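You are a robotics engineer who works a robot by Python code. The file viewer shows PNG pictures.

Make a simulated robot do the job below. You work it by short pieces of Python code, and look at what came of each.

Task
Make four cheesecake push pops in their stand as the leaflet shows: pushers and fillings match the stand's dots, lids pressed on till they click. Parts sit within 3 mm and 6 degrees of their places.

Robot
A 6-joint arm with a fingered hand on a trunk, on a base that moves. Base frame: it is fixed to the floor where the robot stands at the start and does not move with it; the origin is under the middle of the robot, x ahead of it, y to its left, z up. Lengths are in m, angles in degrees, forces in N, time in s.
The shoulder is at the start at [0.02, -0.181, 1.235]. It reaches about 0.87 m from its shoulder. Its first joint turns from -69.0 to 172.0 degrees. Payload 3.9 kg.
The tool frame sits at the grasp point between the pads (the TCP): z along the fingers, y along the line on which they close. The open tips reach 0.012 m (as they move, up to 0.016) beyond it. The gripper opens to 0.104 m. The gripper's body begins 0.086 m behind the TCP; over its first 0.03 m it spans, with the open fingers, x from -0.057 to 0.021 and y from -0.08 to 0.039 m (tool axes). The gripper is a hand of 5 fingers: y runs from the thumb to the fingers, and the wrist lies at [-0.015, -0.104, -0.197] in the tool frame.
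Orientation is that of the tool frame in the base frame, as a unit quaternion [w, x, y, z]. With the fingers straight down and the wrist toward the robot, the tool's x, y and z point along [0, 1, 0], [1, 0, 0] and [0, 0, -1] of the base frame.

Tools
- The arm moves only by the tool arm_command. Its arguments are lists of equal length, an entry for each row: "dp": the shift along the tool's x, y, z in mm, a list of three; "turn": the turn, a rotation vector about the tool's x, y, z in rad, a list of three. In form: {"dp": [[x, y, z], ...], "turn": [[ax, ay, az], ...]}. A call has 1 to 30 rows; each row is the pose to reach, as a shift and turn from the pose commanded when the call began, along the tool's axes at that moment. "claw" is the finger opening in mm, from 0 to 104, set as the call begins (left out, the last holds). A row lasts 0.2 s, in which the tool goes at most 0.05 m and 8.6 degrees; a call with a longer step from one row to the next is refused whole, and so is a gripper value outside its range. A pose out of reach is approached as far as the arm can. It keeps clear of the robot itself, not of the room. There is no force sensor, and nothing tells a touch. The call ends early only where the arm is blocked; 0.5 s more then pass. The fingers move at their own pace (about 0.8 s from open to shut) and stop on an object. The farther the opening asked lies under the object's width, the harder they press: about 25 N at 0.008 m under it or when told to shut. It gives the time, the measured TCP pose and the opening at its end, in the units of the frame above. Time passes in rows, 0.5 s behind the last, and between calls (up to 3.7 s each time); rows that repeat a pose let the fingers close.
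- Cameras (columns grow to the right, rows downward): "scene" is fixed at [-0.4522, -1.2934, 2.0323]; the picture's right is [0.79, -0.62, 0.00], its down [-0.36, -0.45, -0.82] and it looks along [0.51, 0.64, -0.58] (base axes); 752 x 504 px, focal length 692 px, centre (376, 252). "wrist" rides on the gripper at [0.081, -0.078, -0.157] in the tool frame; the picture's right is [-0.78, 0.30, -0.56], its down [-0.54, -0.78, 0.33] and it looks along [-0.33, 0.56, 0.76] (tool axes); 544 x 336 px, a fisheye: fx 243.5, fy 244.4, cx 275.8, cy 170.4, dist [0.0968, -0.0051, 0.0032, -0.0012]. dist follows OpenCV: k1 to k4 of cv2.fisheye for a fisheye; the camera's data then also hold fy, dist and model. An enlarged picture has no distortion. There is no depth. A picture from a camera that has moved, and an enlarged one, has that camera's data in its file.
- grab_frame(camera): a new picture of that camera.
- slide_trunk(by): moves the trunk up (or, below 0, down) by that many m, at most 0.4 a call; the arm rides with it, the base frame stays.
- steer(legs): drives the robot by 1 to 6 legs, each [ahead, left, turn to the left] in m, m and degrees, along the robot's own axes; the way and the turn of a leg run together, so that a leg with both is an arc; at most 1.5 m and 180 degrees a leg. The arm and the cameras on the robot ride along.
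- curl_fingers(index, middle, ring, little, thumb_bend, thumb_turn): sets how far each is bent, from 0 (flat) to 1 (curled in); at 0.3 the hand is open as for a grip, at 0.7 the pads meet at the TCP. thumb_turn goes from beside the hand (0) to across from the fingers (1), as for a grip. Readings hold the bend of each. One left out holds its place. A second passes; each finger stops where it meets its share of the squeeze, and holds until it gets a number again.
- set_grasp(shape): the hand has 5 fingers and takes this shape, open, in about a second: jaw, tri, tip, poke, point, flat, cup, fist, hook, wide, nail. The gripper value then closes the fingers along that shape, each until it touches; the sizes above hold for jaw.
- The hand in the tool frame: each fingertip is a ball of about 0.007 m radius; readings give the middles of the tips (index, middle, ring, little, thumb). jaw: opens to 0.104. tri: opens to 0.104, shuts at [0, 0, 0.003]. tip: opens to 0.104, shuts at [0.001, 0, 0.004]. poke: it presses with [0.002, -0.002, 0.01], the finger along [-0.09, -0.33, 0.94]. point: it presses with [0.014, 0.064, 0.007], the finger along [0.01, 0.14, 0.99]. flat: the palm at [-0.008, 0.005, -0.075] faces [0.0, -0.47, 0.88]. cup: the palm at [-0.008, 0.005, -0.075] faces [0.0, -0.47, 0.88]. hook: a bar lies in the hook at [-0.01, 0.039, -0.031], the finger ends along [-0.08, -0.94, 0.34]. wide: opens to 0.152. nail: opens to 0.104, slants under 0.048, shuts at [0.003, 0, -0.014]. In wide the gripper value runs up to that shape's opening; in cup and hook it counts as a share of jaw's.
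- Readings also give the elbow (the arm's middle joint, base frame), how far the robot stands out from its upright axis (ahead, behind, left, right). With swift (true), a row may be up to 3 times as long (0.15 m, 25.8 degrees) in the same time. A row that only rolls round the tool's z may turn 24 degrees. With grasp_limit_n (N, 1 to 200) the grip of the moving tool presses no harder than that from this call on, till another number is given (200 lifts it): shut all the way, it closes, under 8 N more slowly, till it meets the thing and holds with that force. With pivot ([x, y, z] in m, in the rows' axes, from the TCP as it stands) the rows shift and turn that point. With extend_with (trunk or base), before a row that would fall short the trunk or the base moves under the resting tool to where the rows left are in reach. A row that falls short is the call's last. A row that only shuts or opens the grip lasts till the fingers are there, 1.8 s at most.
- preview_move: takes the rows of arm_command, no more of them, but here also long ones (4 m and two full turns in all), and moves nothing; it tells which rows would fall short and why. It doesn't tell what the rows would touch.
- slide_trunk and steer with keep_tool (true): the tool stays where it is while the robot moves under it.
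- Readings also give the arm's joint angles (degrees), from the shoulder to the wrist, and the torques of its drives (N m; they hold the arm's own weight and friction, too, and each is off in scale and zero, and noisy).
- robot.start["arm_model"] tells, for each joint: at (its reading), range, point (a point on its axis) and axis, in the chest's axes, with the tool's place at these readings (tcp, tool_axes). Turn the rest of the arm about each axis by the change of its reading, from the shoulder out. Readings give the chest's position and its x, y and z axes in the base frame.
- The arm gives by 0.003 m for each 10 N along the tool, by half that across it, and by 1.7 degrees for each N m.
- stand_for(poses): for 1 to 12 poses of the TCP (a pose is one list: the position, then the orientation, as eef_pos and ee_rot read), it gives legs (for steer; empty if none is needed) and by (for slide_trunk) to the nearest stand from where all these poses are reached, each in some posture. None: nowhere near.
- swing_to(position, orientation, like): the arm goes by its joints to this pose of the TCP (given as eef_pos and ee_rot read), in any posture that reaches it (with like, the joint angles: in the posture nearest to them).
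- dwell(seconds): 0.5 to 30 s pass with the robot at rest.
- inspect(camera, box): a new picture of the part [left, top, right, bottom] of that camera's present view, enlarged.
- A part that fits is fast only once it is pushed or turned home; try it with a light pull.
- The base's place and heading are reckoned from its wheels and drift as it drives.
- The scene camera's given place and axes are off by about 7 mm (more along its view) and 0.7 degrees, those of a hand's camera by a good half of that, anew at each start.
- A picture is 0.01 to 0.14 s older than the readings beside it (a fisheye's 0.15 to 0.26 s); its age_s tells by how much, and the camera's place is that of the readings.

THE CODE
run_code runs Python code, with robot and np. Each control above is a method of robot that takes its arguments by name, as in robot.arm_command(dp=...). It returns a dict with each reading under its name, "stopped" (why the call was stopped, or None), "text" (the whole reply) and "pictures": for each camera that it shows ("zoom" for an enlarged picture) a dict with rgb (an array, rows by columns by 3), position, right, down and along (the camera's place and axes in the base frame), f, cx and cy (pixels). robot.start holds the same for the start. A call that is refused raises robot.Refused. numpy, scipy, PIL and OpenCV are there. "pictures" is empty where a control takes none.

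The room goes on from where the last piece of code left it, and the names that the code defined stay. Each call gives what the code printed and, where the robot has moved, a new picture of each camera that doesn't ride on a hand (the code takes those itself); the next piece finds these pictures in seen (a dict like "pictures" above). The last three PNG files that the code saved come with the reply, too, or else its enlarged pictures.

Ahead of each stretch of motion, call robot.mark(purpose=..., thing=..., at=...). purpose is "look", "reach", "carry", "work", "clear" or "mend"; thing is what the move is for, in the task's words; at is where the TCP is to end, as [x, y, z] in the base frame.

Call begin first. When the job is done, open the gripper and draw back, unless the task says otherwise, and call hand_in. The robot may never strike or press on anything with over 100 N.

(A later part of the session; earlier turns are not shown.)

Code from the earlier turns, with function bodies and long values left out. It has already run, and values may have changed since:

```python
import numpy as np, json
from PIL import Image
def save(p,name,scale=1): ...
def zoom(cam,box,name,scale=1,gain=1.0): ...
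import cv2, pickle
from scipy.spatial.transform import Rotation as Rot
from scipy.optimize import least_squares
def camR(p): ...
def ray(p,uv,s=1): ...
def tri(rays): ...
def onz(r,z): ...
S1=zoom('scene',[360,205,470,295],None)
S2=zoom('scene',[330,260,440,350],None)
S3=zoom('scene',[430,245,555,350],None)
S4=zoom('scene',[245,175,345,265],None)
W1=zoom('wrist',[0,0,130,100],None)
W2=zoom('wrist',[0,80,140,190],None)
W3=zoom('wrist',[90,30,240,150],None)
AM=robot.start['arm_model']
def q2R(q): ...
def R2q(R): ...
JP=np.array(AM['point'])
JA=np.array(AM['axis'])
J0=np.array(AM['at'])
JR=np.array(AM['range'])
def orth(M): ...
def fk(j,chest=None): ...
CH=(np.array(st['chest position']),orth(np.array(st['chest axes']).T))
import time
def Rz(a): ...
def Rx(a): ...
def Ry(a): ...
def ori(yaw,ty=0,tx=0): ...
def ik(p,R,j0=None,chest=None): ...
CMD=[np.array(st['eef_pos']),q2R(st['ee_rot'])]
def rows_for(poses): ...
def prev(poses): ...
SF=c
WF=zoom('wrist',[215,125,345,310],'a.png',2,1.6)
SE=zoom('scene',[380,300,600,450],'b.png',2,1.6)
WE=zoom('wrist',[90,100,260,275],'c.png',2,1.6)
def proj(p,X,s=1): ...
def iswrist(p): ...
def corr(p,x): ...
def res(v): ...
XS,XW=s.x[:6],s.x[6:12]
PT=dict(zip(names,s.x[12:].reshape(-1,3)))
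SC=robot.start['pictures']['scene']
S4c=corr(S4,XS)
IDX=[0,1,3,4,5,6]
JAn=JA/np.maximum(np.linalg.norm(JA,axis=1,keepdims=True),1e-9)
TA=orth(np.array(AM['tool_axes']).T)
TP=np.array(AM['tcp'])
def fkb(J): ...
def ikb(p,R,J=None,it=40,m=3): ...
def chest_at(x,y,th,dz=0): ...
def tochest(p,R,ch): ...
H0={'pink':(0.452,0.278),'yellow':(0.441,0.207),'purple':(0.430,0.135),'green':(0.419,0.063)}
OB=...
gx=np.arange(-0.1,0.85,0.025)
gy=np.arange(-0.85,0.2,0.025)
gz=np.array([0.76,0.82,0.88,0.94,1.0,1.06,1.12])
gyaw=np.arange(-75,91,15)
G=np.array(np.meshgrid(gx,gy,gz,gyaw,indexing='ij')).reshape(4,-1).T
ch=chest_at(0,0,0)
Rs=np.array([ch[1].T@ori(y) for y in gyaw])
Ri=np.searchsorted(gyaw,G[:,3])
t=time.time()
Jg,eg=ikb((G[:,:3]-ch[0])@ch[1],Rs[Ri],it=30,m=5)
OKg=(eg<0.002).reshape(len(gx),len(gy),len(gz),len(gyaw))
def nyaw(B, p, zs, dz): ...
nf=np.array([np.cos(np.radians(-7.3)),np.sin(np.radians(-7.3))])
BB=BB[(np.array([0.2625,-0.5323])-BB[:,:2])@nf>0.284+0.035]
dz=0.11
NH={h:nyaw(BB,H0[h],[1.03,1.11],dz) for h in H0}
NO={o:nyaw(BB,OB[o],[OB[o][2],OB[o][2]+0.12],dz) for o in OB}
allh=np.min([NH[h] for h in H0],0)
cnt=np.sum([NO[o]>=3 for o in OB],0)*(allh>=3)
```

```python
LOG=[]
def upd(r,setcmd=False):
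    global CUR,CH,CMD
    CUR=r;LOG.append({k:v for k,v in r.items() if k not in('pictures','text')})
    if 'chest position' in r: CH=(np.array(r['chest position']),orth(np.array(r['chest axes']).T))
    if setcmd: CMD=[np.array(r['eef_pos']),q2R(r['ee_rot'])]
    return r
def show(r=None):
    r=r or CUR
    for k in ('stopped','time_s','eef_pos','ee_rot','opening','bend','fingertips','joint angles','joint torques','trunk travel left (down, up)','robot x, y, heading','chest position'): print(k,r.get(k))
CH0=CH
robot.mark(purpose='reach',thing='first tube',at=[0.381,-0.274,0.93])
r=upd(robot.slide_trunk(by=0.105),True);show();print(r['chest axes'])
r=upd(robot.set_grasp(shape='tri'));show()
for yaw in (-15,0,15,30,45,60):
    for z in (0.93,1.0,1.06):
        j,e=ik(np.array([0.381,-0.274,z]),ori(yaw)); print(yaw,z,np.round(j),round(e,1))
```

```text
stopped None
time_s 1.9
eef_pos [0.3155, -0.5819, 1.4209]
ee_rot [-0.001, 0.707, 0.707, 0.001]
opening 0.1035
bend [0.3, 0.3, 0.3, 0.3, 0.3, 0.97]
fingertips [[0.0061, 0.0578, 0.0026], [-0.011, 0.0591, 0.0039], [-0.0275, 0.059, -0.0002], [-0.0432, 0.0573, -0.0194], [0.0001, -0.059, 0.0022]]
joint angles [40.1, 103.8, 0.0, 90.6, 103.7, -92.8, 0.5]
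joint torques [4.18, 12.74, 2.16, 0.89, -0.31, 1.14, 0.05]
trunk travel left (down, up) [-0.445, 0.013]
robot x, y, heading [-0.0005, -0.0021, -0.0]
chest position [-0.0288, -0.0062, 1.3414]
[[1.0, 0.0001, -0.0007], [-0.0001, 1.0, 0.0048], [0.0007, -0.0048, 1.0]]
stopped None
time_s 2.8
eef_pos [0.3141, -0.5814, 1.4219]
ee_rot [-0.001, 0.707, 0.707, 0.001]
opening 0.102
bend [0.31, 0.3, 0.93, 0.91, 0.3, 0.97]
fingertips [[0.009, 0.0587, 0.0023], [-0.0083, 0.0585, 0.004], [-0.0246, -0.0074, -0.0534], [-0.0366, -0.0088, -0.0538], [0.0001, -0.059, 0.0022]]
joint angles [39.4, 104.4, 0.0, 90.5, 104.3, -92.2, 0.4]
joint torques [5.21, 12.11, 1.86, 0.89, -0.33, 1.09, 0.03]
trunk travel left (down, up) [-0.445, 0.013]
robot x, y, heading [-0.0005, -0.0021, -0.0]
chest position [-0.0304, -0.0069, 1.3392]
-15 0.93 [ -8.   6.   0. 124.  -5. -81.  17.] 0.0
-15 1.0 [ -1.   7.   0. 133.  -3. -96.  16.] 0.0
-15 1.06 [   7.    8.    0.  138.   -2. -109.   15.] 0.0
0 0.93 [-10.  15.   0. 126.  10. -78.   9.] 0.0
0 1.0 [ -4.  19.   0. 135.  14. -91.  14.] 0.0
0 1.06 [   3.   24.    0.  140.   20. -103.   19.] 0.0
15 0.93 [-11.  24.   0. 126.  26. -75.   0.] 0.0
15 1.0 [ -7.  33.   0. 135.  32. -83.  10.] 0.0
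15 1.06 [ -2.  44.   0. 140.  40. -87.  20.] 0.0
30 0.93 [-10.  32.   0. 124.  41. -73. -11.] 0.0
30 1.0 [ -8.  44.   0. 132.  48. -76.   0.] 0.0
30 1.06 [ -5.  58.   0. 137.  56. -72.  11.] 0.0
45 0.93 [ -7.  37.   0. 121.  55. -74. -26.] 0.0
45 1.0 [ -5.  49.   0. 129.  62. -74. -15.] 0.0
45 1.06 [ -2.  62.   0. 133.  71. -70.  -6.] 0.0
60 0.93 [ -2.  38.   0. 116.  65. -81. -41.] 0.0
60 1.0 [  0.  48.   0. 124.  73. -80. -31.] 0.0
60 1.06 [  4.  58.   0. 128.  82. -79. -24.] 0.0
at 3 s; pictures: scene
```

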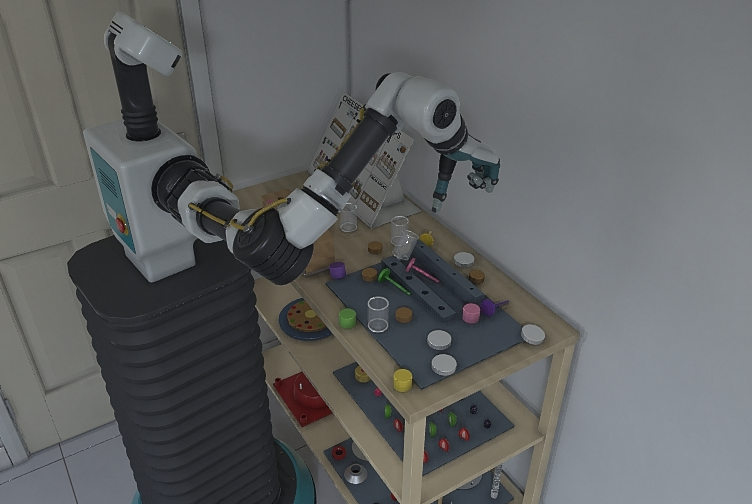

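```python
WFISH=robot.grab_frame(camera='wrist')['pictures']['wrist']
def fishproj(p,X):
    c=(np.atleast_2d(X)-np.array(p['position']))@camR(p)
    r=np.hypot(c[:,0],c[:,1]);th=np.arctan2(r,c[:,2]);k=p['dist']
    td=th*(1+k[0]*th**2+k[1]*th**4+k[2]*th**6+k[3]*th**8)
    return np.c_[p['f']*td*c[:,0]/r+p['cx'],p['fy']*td*c[:,1]/r+p['cy']]
# nominal wrist mount
_R=q2R(CUR['ee_rot']);_p=np.array(CUR['eef_pos'])
MNT=(_R.T@(np.array(WFISH['position'])-_p),_R.T@camR(WFISH));print(MNT)
def wristcam(p=None,R=None):
    if p is None: p,R=np.array(CUR['eef_pos']),q2R(CUR['ee_rot'])
    q={k:v for k,v in WFISH.items() if k!='rgb'};q['position']=p+R@MNT[0];q['right'],q['down'],q['along']=(R@MNT[1]).T;return q
def snap(cam,X,rad,name=None,scale=2,gain=1.5):
    X=np.array(X,float)
    D=np.array([[a,b,c] for a in(-1,0,1) for b in(-1,0,1) for c in(-1,0,1) if (a,b,c)!=(0,0,0)],float);D/=np.linalg.norm(D,axis=1,keepdims=True)
    if cam=='scene': uv=proj(corr(SC,XS),X+rad*D);W,H=752,504
    else: uv=fishproj(corr(wristcam(),XW),X+rad*D);W,H=544,336
    lo=np.maximum(np.floor(uv.min(0)),0);hi=np.minimum(np.ceil(uv.max(0)),[W,H])
    if (hi-lo).min()<8: return None
    try: p=dict(zoom(cam,[*lo,*hi],name,scale,gain))
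    except robot.Refused as e: print('refused',e);return None
    p['cam']=cam;p['ep']=len(LOG);p['tool']=(np.array(CUR['eef_pos']),q2R(CUR['ee_rot']));return p
def cv(p): return corr(p,XW if p['cam']=='wrist' else XS)
OB['tC']=(0.603,0.148,0.92)
VS={}
for o in OB:
    X=np.array(OB[o]);
    if o[0]=='t': X[2]-=0.02
    VS[o]=[snap('scene',X,{'t':0.06,'p':0.11}.get(o[0],0.045))]
    w=snap('wrist',X,{'t':0.06,'p':0.11}.get(o[0],0.045))
    if w: VS[o].append(w)
a=zoom('scene',[355,125,425,230],'a.png',2,1.6)
b=zoom('scene',[300,195,390,290],'b.png',2,1.6)
c=snap('wrist',(0.71,-0.06,0.89),0.1,'c.png')
```

```text
(array([ 0.0806, -0.0758, -0.1568]), array([[-0.7755, -0.5351, -0.3351],
       [ 0.2968, -0.7774,  0.5546],
       [-0.5573,  0.3306,  0.7617]]))
at 3 s; pictures: a.png, b.png, c.png
```

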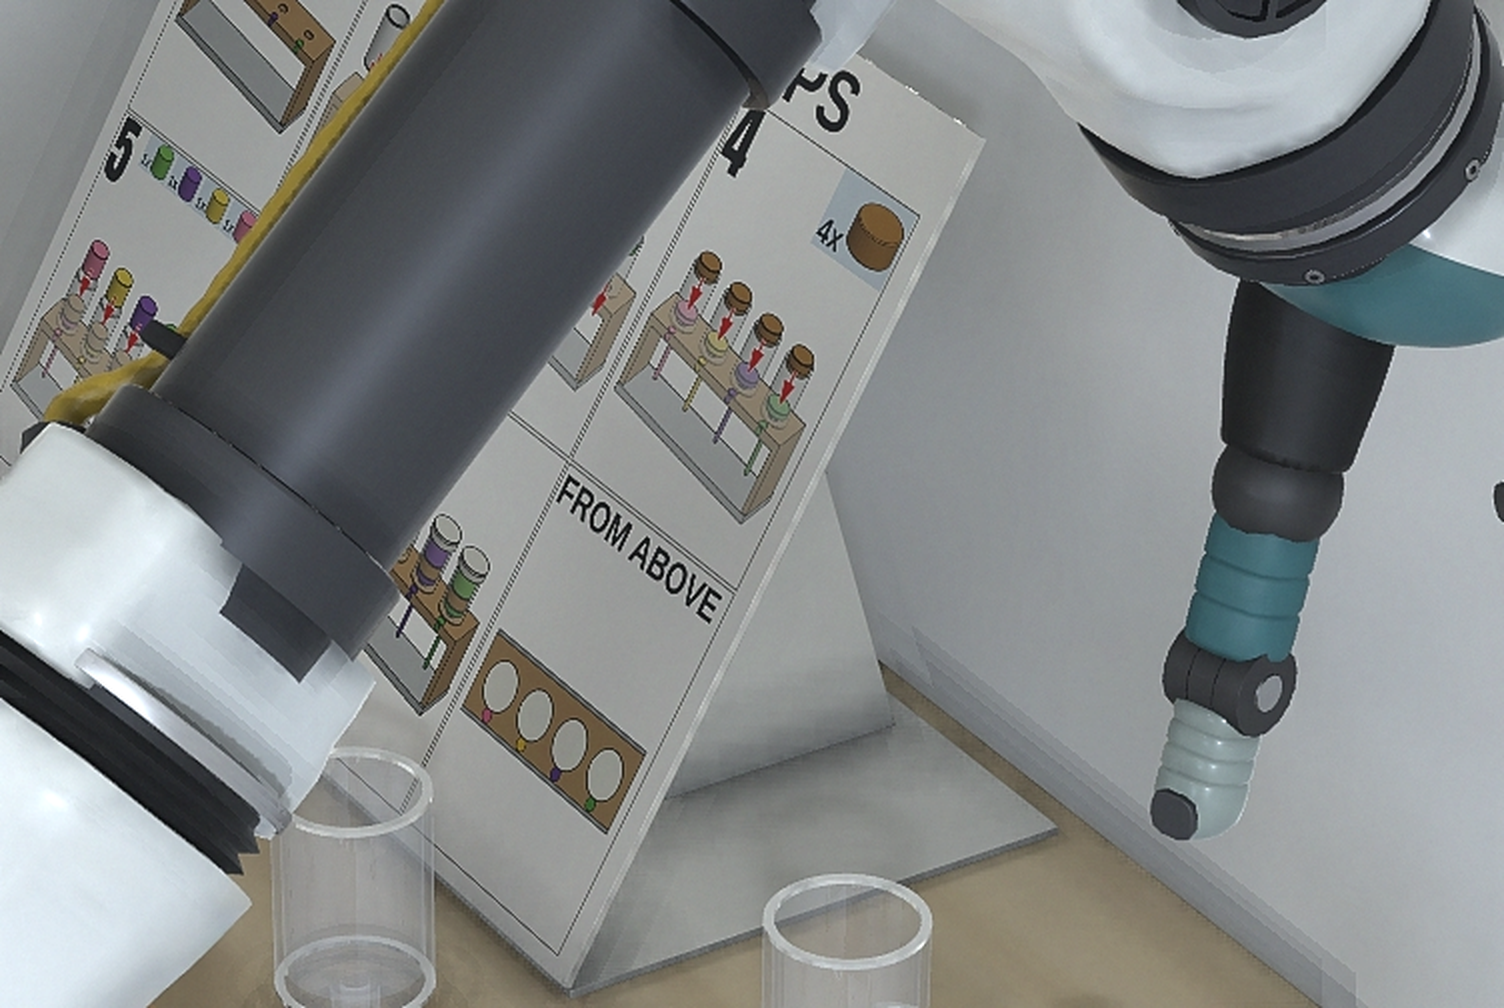

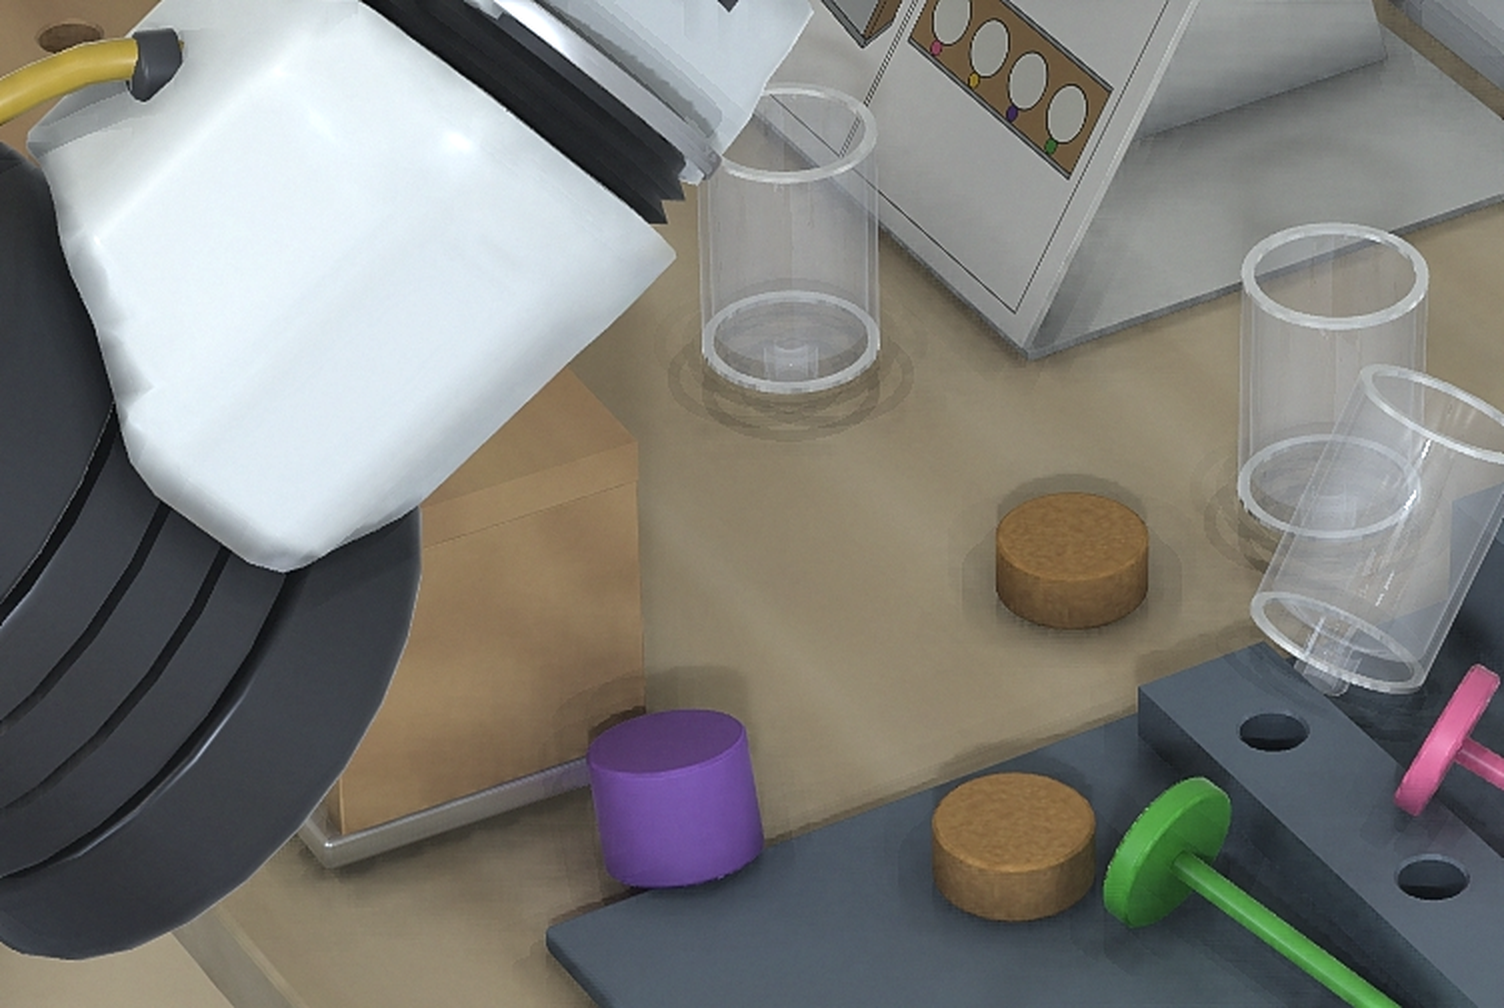

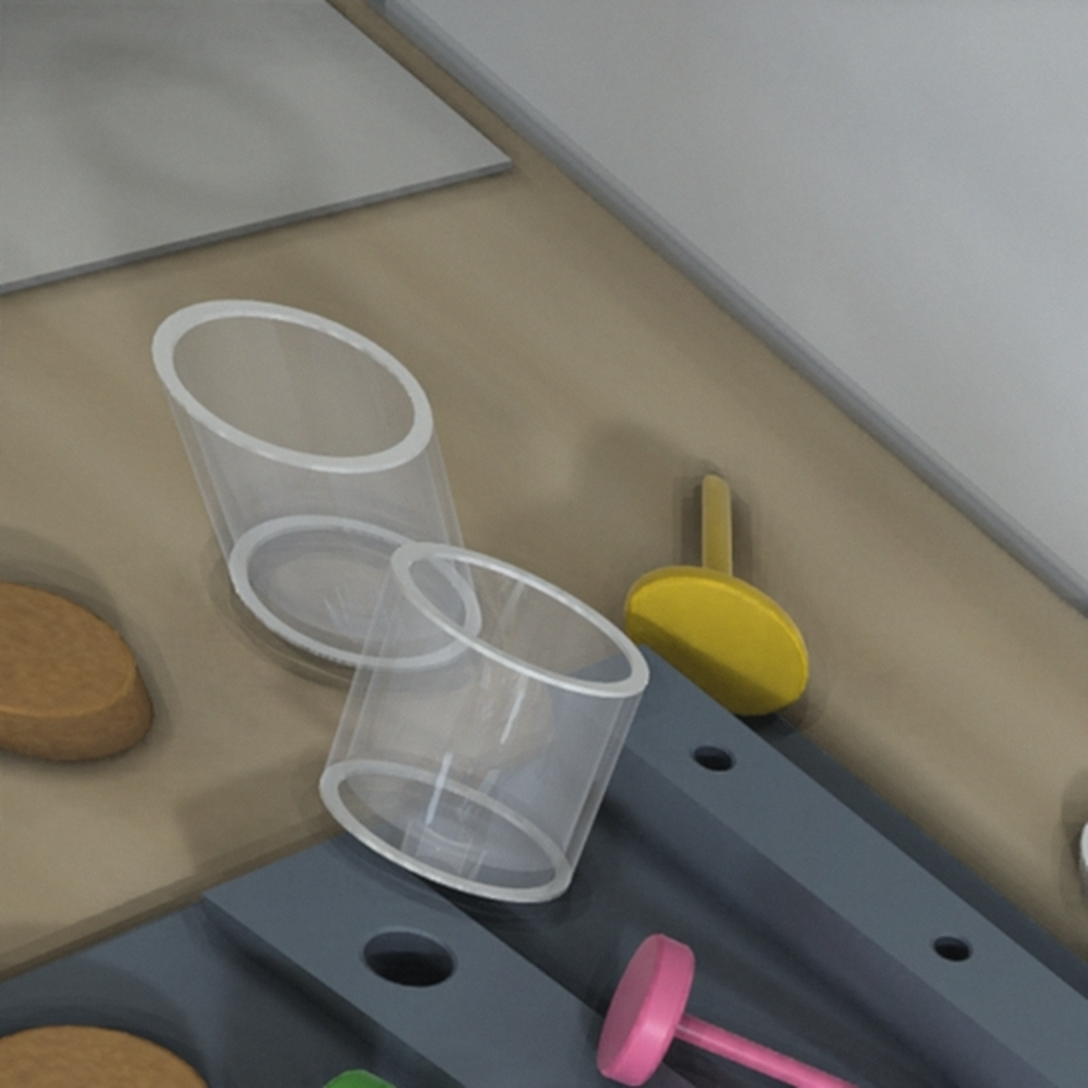

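```python
from scipy.ndimage import map_coordinates, gaussian_filter
def unit(v): v=np.array(v,float);return v/np.linalg.norm(v,axis=-1,keepdims=True)
def basis(a):
    e=np.array([1.,0,0]) if abs(a[0])<0.8 else np.array([0,1.,0]); u=unit(e-a*(e@a));return u,np.cross(a,u)
SH={'tube':dict(r=0.0242,h=0.071,w=0.0032),'crust':dict(r=0.0213,h=0.018),'fill':dict(r=0.0213,h=0.034),'lid':dict(r=0.028,h=0.013),'push':dict(r=0.0213,h=0.008,rs=0.0035,L=0.103),'dot':dict(r=0.0072),'hole':dict(r=0.0088),'shole':dict(r=0.0045)}
def gen(o,cp,n=48):
    # rows: rkey, z fraction of h, z fraction of L, radial dir, tangent, kind
    a=o['a'];c=o['c'];u,v=basis(a);sh=SH[o['t']];out=[]
    ang=np.linspace(0,2*np.pi,n,endpoint=False);U=np.cos(ang)[:,None]*u+np.sin(ang)[:,None]*v;T=np.cross(a,U)
    d=cp-c;dp=d-a*(d@a);D=np.linalg.norm(dp)
    if o['t']=='tube':
        for f in o.get('rings',(0,1)): out+=[('r',f,0,U[i],T[i],'ridge') for i in range(n)]
    elif o['t'] in('dot','hole','shole'):
        out+=[('r',0,0,U[i],T[i],'edge') for i in range(0,n,2)]
    else:
        front=U@dp>sh['r'];top=d@a>0;bot=d@a<-sh['h']
        for i in range(n):
            if front[i]!=top: out.append(('r',0,0,U[i],T[i],'edge'))
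            if front[i]!=bot: out.append(('r',1,0,U[i],T[i],'edge'))
        if D>sh['r']*1.05:
            e=dp/D;s=np.cross(a,e);cs=sh['r']/D
            for sg in(-1,1):
                w=e*cs+sg*s*np.sqrt(1-cs*cs)
                for f in np.linspace(0.2,0.8,max(2,int(sh['h']/0.004))): out.append(('r',f,0,w,a,'edge'))
                if o['t']=='push':
                    for f in np.linspace(0.15,0.96,22):
                        P=c-a*f*sh['L'];k=None
                        if top:
                            q=P+(cp-P)*((c-P)@a)/((cp-P)@a);q2=P+(cp-P)*((c-a*sh['h']-P)@a)/((cp-P)@a)
                            if min(np.linalg.norm(q-c),np.linalg.norm(q2-c+a*sh['h']))<sh['r']+0.005: continue
                        out.append(('rs',0,f,sg*s,a,'edge'))
    return out
def gpts(o,g,sh=None):
    sh=sh or SH[o['t']];a=o['a']
    U=np.array([x[3] for x in g]);U=unit(U-np.outer(U@a,a))
    r=np.array([sh[x[0]] for x in g]);z=np.array([x[1] for x in g])*sh.get('h',0)+np.array([x[2] for x in g])*sh.get('L',0)
    return o['c']+U*r[:,None]-np.outer(z,a)
def measure(o,p,wmm,thr=2.0):
    q=cv(p);g=gen(o,np.array(q['position']));X=gpts(o,g);T=np.array([x[4] for x in g])
    uv=proj(q,X);t=proj(q,X+T*1e-4)-uv;sc=np.linalg.norm(t,axis=1);t/=sc[:,None];nr=np.c_[-t[:,1],t[:,0]]
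    # px per m across the contour
    vd=unit(X-q['position']);b=unit(np.cross(vd,T));ppm=np.abs(((proj(q,X+b*1e-4)-uv)*nr).sum(1))/1e-4
    if 'f32' not in p: p['f32']=gaussian_filter(np.asarray(p['rgb'],np.float32),(0.8,0.8,0))
    im=p['f32'];H,W=im.shape[:2];out=[]
    for i in range(len(g)):
        w=max(wmm*1e-3*ppm[i],3);hw=0
        if g[i][5]=='ridge':
            hw=0.5*abs((proj(q,X[i]+g[i][3]*SH['tube']['w'])[0]-uv[i])@nr[i])+0.5*abs((proj(q,X[i]+o['a']*0.001)[0]-uv[i])@nr[i])
        s=np.arange(-np.ceil(w+hw+3),np.ceil(w+hw+3)+.1,0.5)
        tt=np.linspace(-1,1,5)*min(0.0006*ppm[i],4)
        P=uv[i]+s[:,None,None]*nr[i]+tt[None,:,None]*t[i]-0.5
        if P[...,0].min()<0 or P[...,1].min()<0 or P[...,0].max()>W-1 or P[...,1].max()>H-1: continue
        pr=np.stack([map_coordinates(im[...,k],[P[...,1],P[...,0]],order=1).mean(1) for k in range(3)],1)
        gr=np.gradient(pr,0.5,axis=0)
        if g[i][5]=='ridge':
            l=gr.mean(1);l=np.convolve(l,np.ones(5)/5,'same');up=np.interp(s-hw,s,l);dn=-np.interp(s+hw,s,l)
            score=np.sqrt(np.maximum(up,0)*np.maximum(dn,0))*1.7
        else:
            m=gr.mean(1,keepdims=True);score=np.sqrt((m[:,0]**2)+4*((gr-m)**2).mean(1))
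        ws=score*np.exp(-0.5*(s/w)**2)*(abs(s)<=w);k=ws.argmax()
        while 0<k<len(s)-1 and max(score[k-1],score[k+1])>score[k]: k+=1 if score[k+1]>score[k-1] else -1
        if score[k]<thr*min(1,4000/ppm[i])*0.6 or abs(s[k])>w or k in(0,len(s)-1): continue
        den=score[k-1]-2*score[k]+score[k+1];off=s[k]+(0.25*(score[k-1]-score[k+1])/den if den<0 else 0)
        out.append((g[i],uv[i]+off*nr[i],nr[i],ppm[i]))
    if not out: return None
    return dict(g=[x[0] for x in out],m=np.array([x[1] for x in out]),n=np.array([x[2] for x in out]),ppm=np.array([x[3] for x in out]),p=p,tot=len(g))
def mres(o,M,q,sh=None): return ((proj(q,gpts(o,M['g'],sh))-M['m'])*M['n']).sum(1)/M['ppm']*1000
def moved(o,x):
    u,v=basis(o['a']);n=dict(o);n['c']=o['c']+x[:3]*1e-3;n['a']=unit(o['a']+(x[3]*u+x[4]*v)*0.0175);return n
def fit(o,views,sig=(20,20,20,20,20),ws=(5,3,1.5,1),free=(),verbose=True):
    o0=dict(o);sig=np.array(sig,float);x=np.zeros(5+len(free));sh0=dict(SH[o['t']])
    for w in ws:
        Ms=[m for m in (measure(o,p,w) for p in views if p is not None) if m]
        qs=[cv(M['p']) for M in Ms]
        def shp(x): return {**sh0,**{k:sh0[k]+x[5+i]*1e-3 for i,k in enumerate(free)}}
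        def f(x):
            n=moved(o0,x);r=np.concatenate([mres(n,M,q,shp(x)) for M,q in zip(Ms,qs)]);c=max(w/5,0.2)
            return np.r_[np.sign(r)*np.sqrt(np.log1p((r/c)**2))*c/0.4,x[:5]/sig,x[5:]/5]
        x=least_squares(f,x,diff_step=None).x;o=moved(o0,x)
        if free: SH[o['t']]=shp(x)
    if verbose: print(o.get('n',o['t']),np.round(o['c'],4),'axis',np.round(o['a'],3),'inl',['%d/%d %.2f'%((abs(mres(o,M,q))<0.6).sum(),M['tot'],np.median(abs(mres(o,M,q)))) for M,q in zip(Ms,qs)],{k:round(SH[o['t']][k],5) for k in free})
    return o
def overlay(objs,p,size=None,pts3=None,gain=1.5):
    im=np.clip(np.asarray(p['rgb'])*gain,0,255).astype(np.uint8);s=2 if size is None else size/max(im.shape[:2])
    im=cv2.resize(im,None,fx=s,fy=s,interpolation=cv2.INTER_CUBIC);q=cv(p)
    for o in objs:
        g=gen(o,np.array(q['position']),72);X=gpts(o,g)
        if o['t']=='push': X=np.r_[X,[o['c']-o['a']*SH['push']['L']]]
        for u in proj(q,X,s): 
            if abs(u).max()<1e4: cv2.circle(im,(int(u[0]*16-8),int(u[1]*16-8)),20,(255,0,0),-1,cv2.LINE_AA,4)
    if pts3 is not None:
        for u in proj(q,pts3,s): cv2.drawMarker(im,(int(u[0]),int(u[1])),(0,80,255),cv2.MARKER_CROSS,12,1)
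    return im
def sheet(ims,name,cols=4):
    h=max(i.shape[0] for i in ims);w=max(i.shape[1] for i in ims);rows=(len(ims)+cols-1)//cols
    S=np.zeros((rows*h,min(cols,len(ims))*w,3),np.uint8)
    for k,i in enumerate(ims): S[(k//cols)*h:(k//cols)*h+i.shape[0],(k%cols)*w:(k%cols)*w+i.shape[1]]=i
    Image.fromarray(S).save(name)
for p in (S1,S2,S3,S4,SE,SF): p['cam']='scene';p['ep']=0
for p in (W1,W2,W3,WE,WF): p['cam']='wrist';p['ep']=0
Z=np.array([0,0,1.])
def mk(n,t,c,a=Z): return dict(n=n,t=t,c=np.array(c,float),a=unit(a))
O={}
O['tA']=mk('tA','tube',PT['tubeAtop']);O['tB']=mk('tB','tube',PT['tubeBtop']);O['tL']=mk('tL','tube',PT['tubeLtop'],PT['tubeLtop']-PT['tubeLbot']);O['tC']=mk('tC','tube',onz(ray(corr(b,XS),(790,135),2),0.94))
for i in range(1,5): O['c%d'%i]=mk('c%d'%i,'crust',PT['crust%d'%i])
O['fg']=mk('fg','fill',PT['greenfill']);O['fy']=mk('fy','fill',PT['yfill']);O['fp']=mk('fp','fill',PT['pinkfill']);O['fv']=mk('fv','fill',tri([ray(corr(b,XS),(667,741),2),ray(corr(W2,XW),(125,222),2)])[0],(-0.05,0.2,1))
for k in 'ABCD': O['l'+k]=mk('l'+k,'lid',PT['lid'+k])
O['lC']['a']=unit((0.12,-0.15,1))
def pusher(n,root,tip): a=unit(root-tip);return mk(n,'push',root+a*0.008,a)
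O['pg']=pusher('pg',PT['groot'],PT['gtip']);O['pp']=pusher('pp',PT['proot'],PT['ptip']);O['pv']=mk('pv','push',PT['vface'],PT['vface']-PT['vtip'])
yf=onz(ray(corr(S1,XS),(872,398),2),0.886);O['py']=mk('py','push',yf,yf-PT['ytip'])
for k in ('pg','pp','pv','py'): print(k,np.linalg.norm(O[k]['c']-PT[{'pg':'gtip','pp':'ptip','pv':'vtip','py':'ytip'}[k]]))
for k,fr in [('tA',('r','h')),('c1',('r','h')),('fg',('r','h')),('lB',('r','h')),('pg',('r','h','rs'))]:
    O[k]=fit(O[k],VS[k],free=fr)
for k in O: O[k]=fit(O[k],VS[k])
sheet([overlay([O[k]],VS[k][0],390) for k in O],'a.png',5);sheet([overlay([O[k]],VS[k][-1],390) for k in O],'b.png',5)
```

```text
pg 0.09269770105075657
pp 0.09362554537103324
pv 0.09434560499740316
py 0.09028829868903869
tA [ 0.3805 -0.274   0.9503] axis [-0.002 -0.008  1.   ] inl ['96/96 0.12', '95/96 0.07'] {'r': np.float64(0.02396), 'h': np.float64(0.07097)}
c1 [ 0.4592 -0.2813  0.8837] axis [-0.009 -0.013  1.   ] inl ['30/54 0.52', '54/54 0.06'] {'r': np.float64(0.0211), 'h': np.float64(0.01585)}
fg [ 0.3389 -0.202   0.8909] axis [-0.016 -0.003  1.   ] inl ['62/62 0.12', '55/62 0.28'] {'r': np.float64(0.02126), 'h': np.float64(0.03078)}
lB [ 0.4685 -0.4047  0.8794] axis [-0.004  0.005  1.   ] inl ['47/54 0.15', '42/54 0.32'] {'r': np.float64(0.02859), 'h': np.float64(0.01354)}
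pg [ 0.5157 -0.1293  0.8896] axis [-0.161  0.971  0.178] inl ['66/96 0.24', '90/96 0.09'] {'r': np.float64(0.0211), 'h': np.float64(0.00634), 'rs': np.float64(0.00346)}
tA [ 0.3805 -0.274   0.9503] axis [-0.002 -0.008  1.   ] inl ['96/96 0.12', '95/96 0.07'] {}
tB [ 0.6734 -0.0128  0.9424] axis [-0.004 -0.012  1.   ] inl ['55/96 0.41', '95/96 0.11'] {}
tL [ 0.6501 -0.0859  0.9445] axis [ 0.46  -0.07   0.885] inl ['77/96 0.25', '95/96 0.06'] {}
tC [0.6009 0.1421 0.9419] axis [-0.006 -0.015  1.   ] inl ['42/96 0.43', '95/96 0.16'] {}
c1 [ 0.4593 -0.2813  0.8837] axis [-0.009 -0.013  1.   ] inl ['30/54 0.52', '54/54 0.05'] {}
c2 [ 0.497  -0.0927  0.8841] axis [-0.007 -0.026  1.   ] inl ['27/54 0.54', '53/54 0.05'] {}
c3 [0.598  0.0079 0.8765] axis [ 0.02  -0.043  0.999] inl ['34/54 0.46', '45/54 0.26'] {}
c4 [ 0.7313 -0.2769  0.8737] axis [-0.086 -0.054  0.995] inl ['48/54 0.14', '25/54 0.58'] {}
fg [ 0.3389 -0.202   0.8909] axis [-0.016 -0.002  1.   ] inl ['62/62 0.12', '56/62 0.27'] {}
fy [ 0.3077 -0.4535  0.8897] axis [-0.019 -0.01   1.   ] inl ['62/62 0.15', '62/62 0.24'] {}
fp [ 0.5942 -0.3901  0.8969] axis [-0.021 -0.017  1.   ] inl ['62/62 0.05', '24/62 0.51'] {}
fv [ 0.438  -0.021   0.8948] axis [0.02  0.223 0.975] inl ['33/62 0.52', '62/62 0.06'] {}
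lA [ 0.7632 -0.1956  0.8721] axis [0.003 0.001 1.   ] inl ['52/54 0.10', '24/54 0.61'] {}
lB [ 0.4685 -0.4047  0.8794] axis [-0.005  0.005  1.   ] inl ['47/54 0.16', '42/54 0.31'] {}
lC [ 0.6685 -0.5339  0.8753] axis [ 0.163 -0.164  0.973] inl ['33/54 0.19', '37/54 0.20'] {}
lD [ 0.4184 -0.4743  0.8791] axis [-0.003  0.004  1.   ] inl ['46/54 0.13', '42/54 0.26'] {}
pg [ 0.5157 -0.1293  0.8896] axis [-0.161  0.971  0.178] inl ['66/96 0.24', '90/96 0.08'] {}
pp [ 0.5873 -0.1548  0.9081] axis [-0.452  0.801  0.393] inl ['67/96 0.17', '92/96 0.12'] {}
pv [ 0.6341 -0.4045  0.8886] axis [-0.956 -0.057  0.289] inl ['41/82 0.53', '75/84 0.11'] {}
py [ 0.7194 -0.0783  0.8855] axis [-0.753 -0.59   0.29 ] inl ['35/58 0.20', '64/76 0.07'] {}
at 3 s; pictures: a.png, b.png
```

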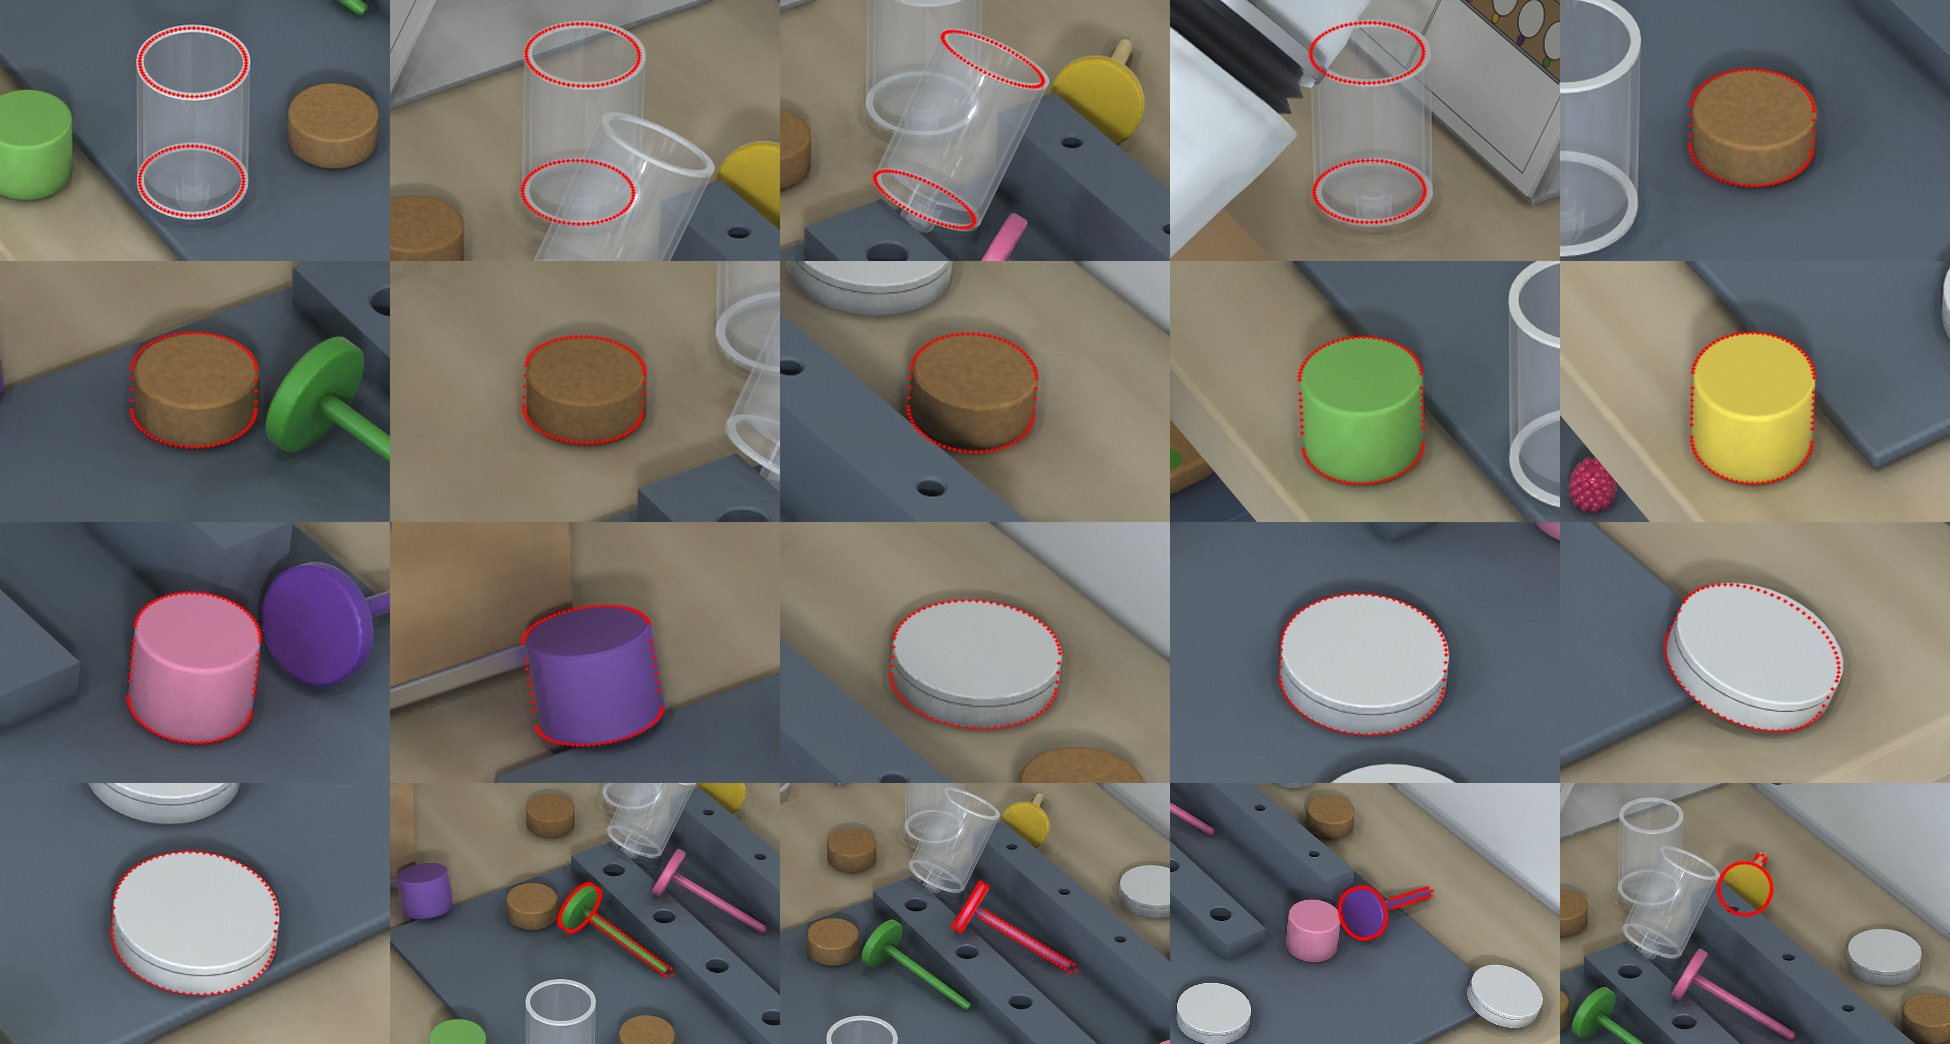

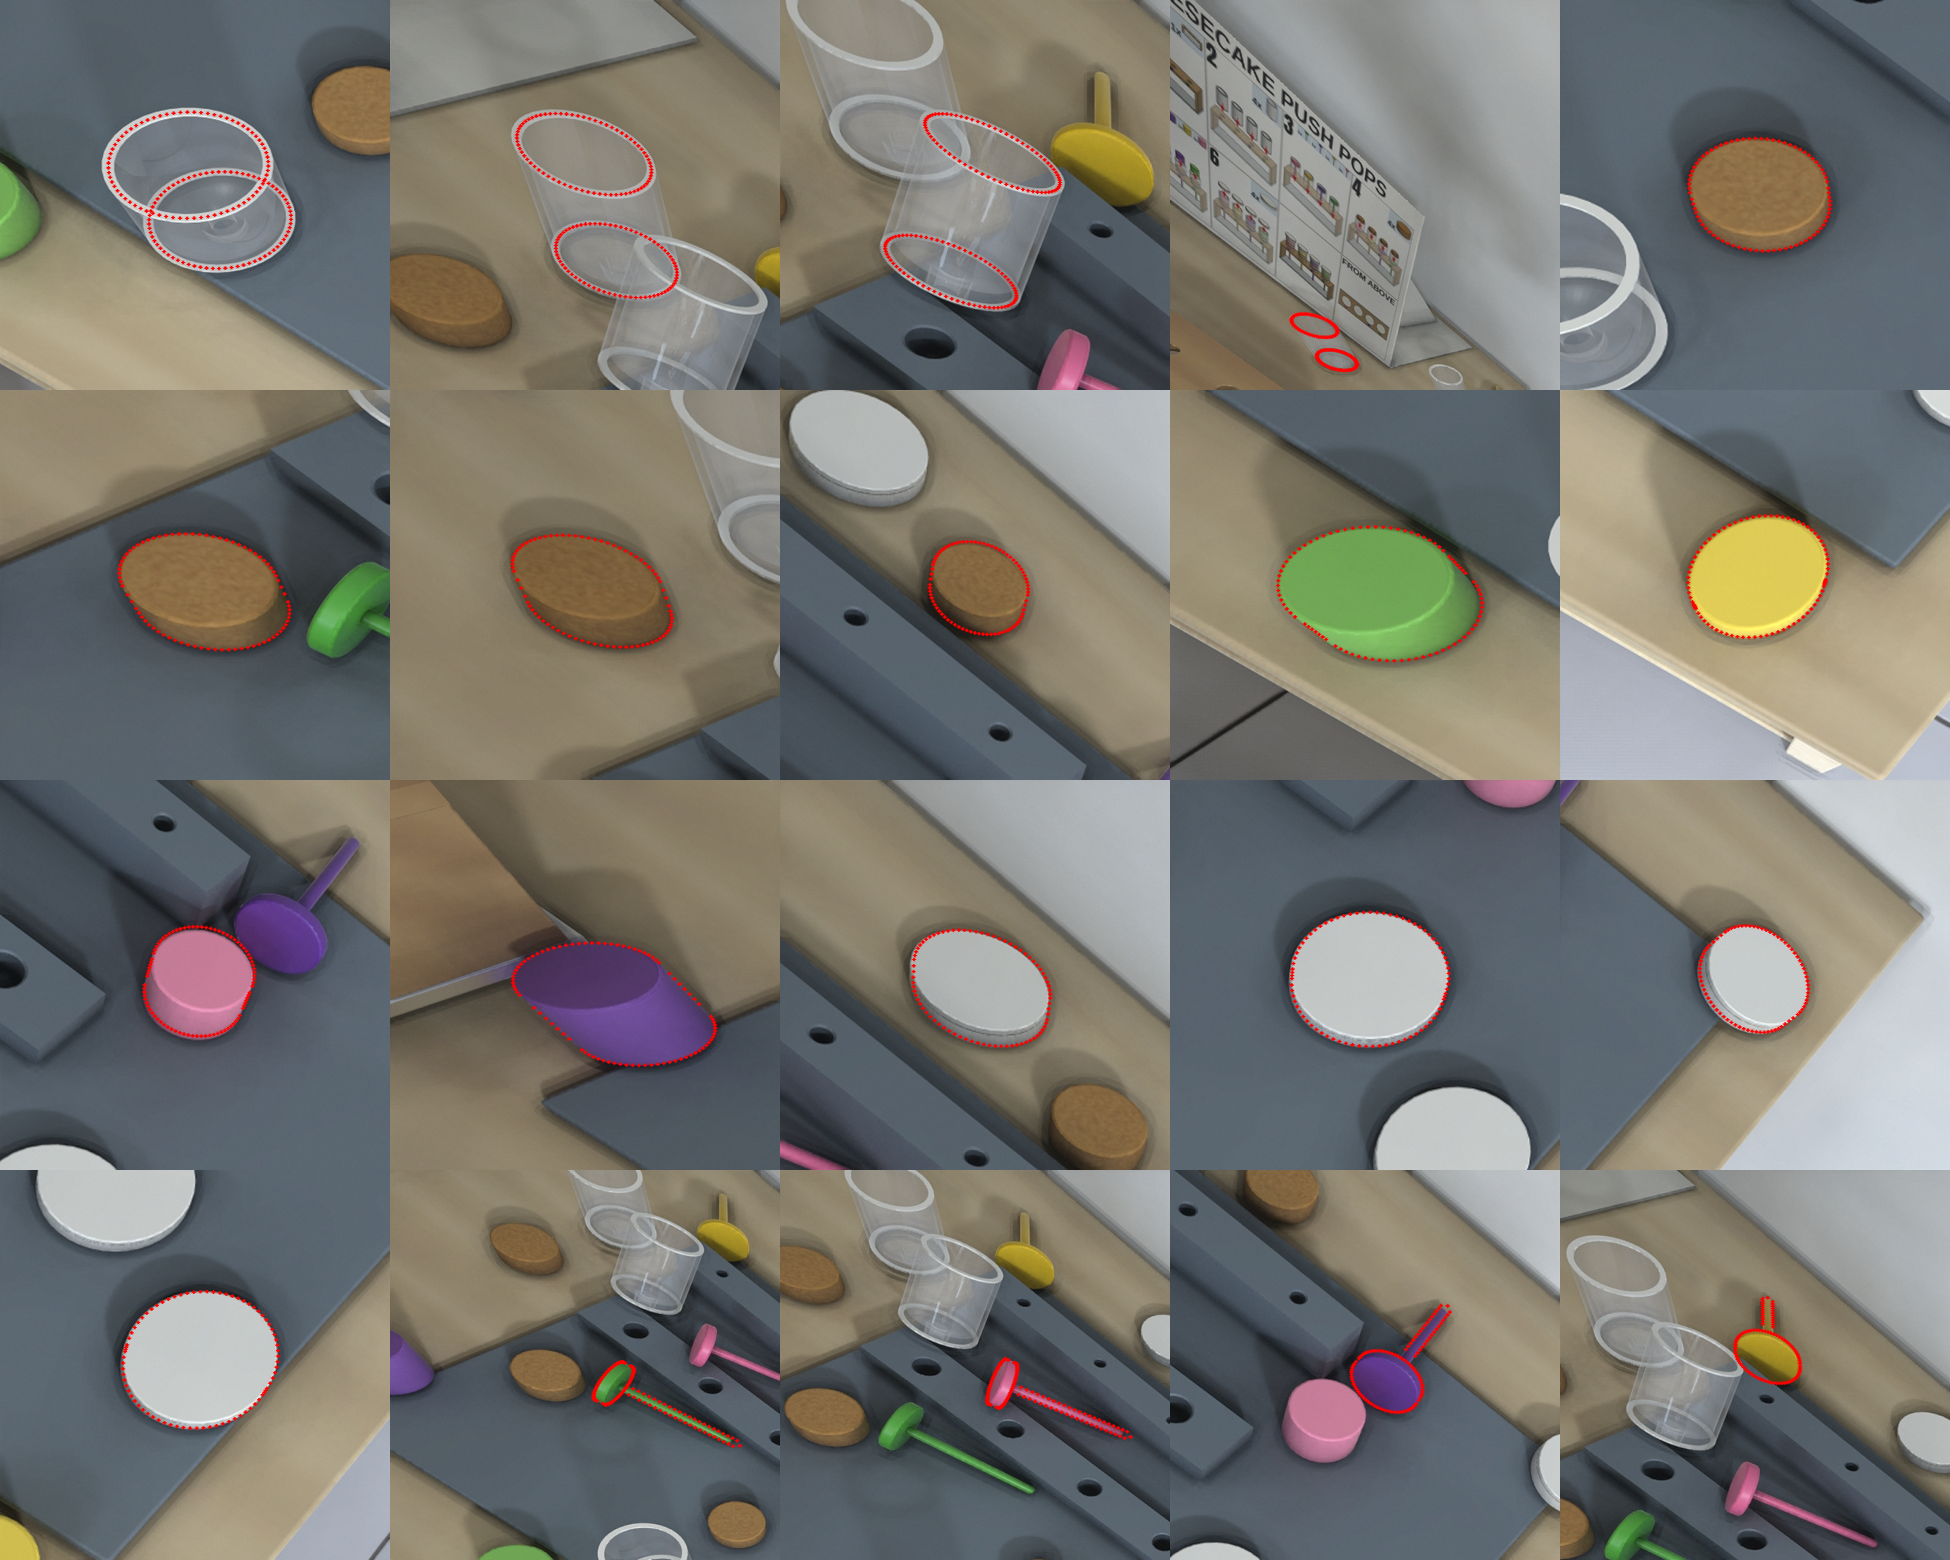

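```python
SH['push']['L']=0.094
def swing(p,R,like=None):
    global CMD
    j,e=ik(p,R,like)
    r=robot.swing_to(position=[float(v) for v in p],orientation=R2q(R),like=[float(v) for v in j]);upd(r)
    if r.get('stopped'): print('STOPPED',r['stopped']);upd(r,True)
    else: CMD=[np.array(p,float),R.copy()]
    return r
def err():
    p,R=np.array(CUR['eef_pos']),q2R(CUR['ee_rot'])
    print('t',CUR['time_s'],'tcp',p,'err mm',np.round((p-CMD[0])*1000,1),'deg',np.round(np.degrees(Rot.from_matrix(R@CMD[1].T).as_rotvec()),2),'open',CUR['opening'],'J',CUR['joint angles'],'stopped',CUR.get('stopped'))
r=swing(np.array([0.381,-0.274,1.03]),ori(15));err();print(r['text'][:200])
def visible(X,m=20):
    q=corr(wristcam(),XW);c=(np.array(X)-q['position'])@camR(q)
    if c[2]<0.45*np.linalg.norm(c): return False
    u=fishproj(q,X)[0];return m<u[0]<544-m and m<u[1]<336-m
def ctr(o): return o['c']-o['a']*{'tube':0.036,'push':0.04,'fill':0.015}.get(o['t'],0.005 if o['t'] in('crust','lid') else 0)
def rad(o): return {'tube':0.056,'push':0.062,'fill':0.038,'crust':0.034,'lid':0.04}.get(o['t'],0.022)
def wsnap(o,**k): return snap('wrist',ctr(o),rad(o),**k)
w=robot.grab_frame(camera='wrist')['pictures']['wrist'];save(w,'w.png',2)
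print(q2R(CUR['ee_rot']).T@(w['position']-np.array(CUR['eef_pos'])))
V2={k:wsnap(O[k]) for k in O if visible(ctr(O[k]))}
sheet([overlay([O[k]],V2[k],390) for k in V2],'a.png',5);print(list(V2))
```

```text
t 6.7 tcp [ 0.3803 -0.2742  1.0284] err mm [-0.7 -0.2 -1.6] deg [-0.02  0.16  0.27] open 0.102 J [-4.5, 36.4, 0.0, 137.5, 34.9, -86.9, 13.4] stopped None
time_s: 6.7
eef_pos: [0.3803, -0.2742, 1.0284]
ee_rot: [-0.001, 0.607, 0.795, -0.001]
opening: 0.102
shape: tri
bend: [0.31, 0.3, 0.95, 0.96, 0.3, 0.97]
fingertips: [[0.009, 0.0587, 0.0023], [-0.0083,
[ 0.0807 -0.0762 -0.1591]
['tA', 'tL', 'c1', 'c2', 'c3', 'c4', 'fg', 'fp', 'fv', 'lA', 'lB', 'lC', 'lD', 'pg', 'pp', 'pv', 'py']
at 7 s; pictures: scene, w.png, a.png
```

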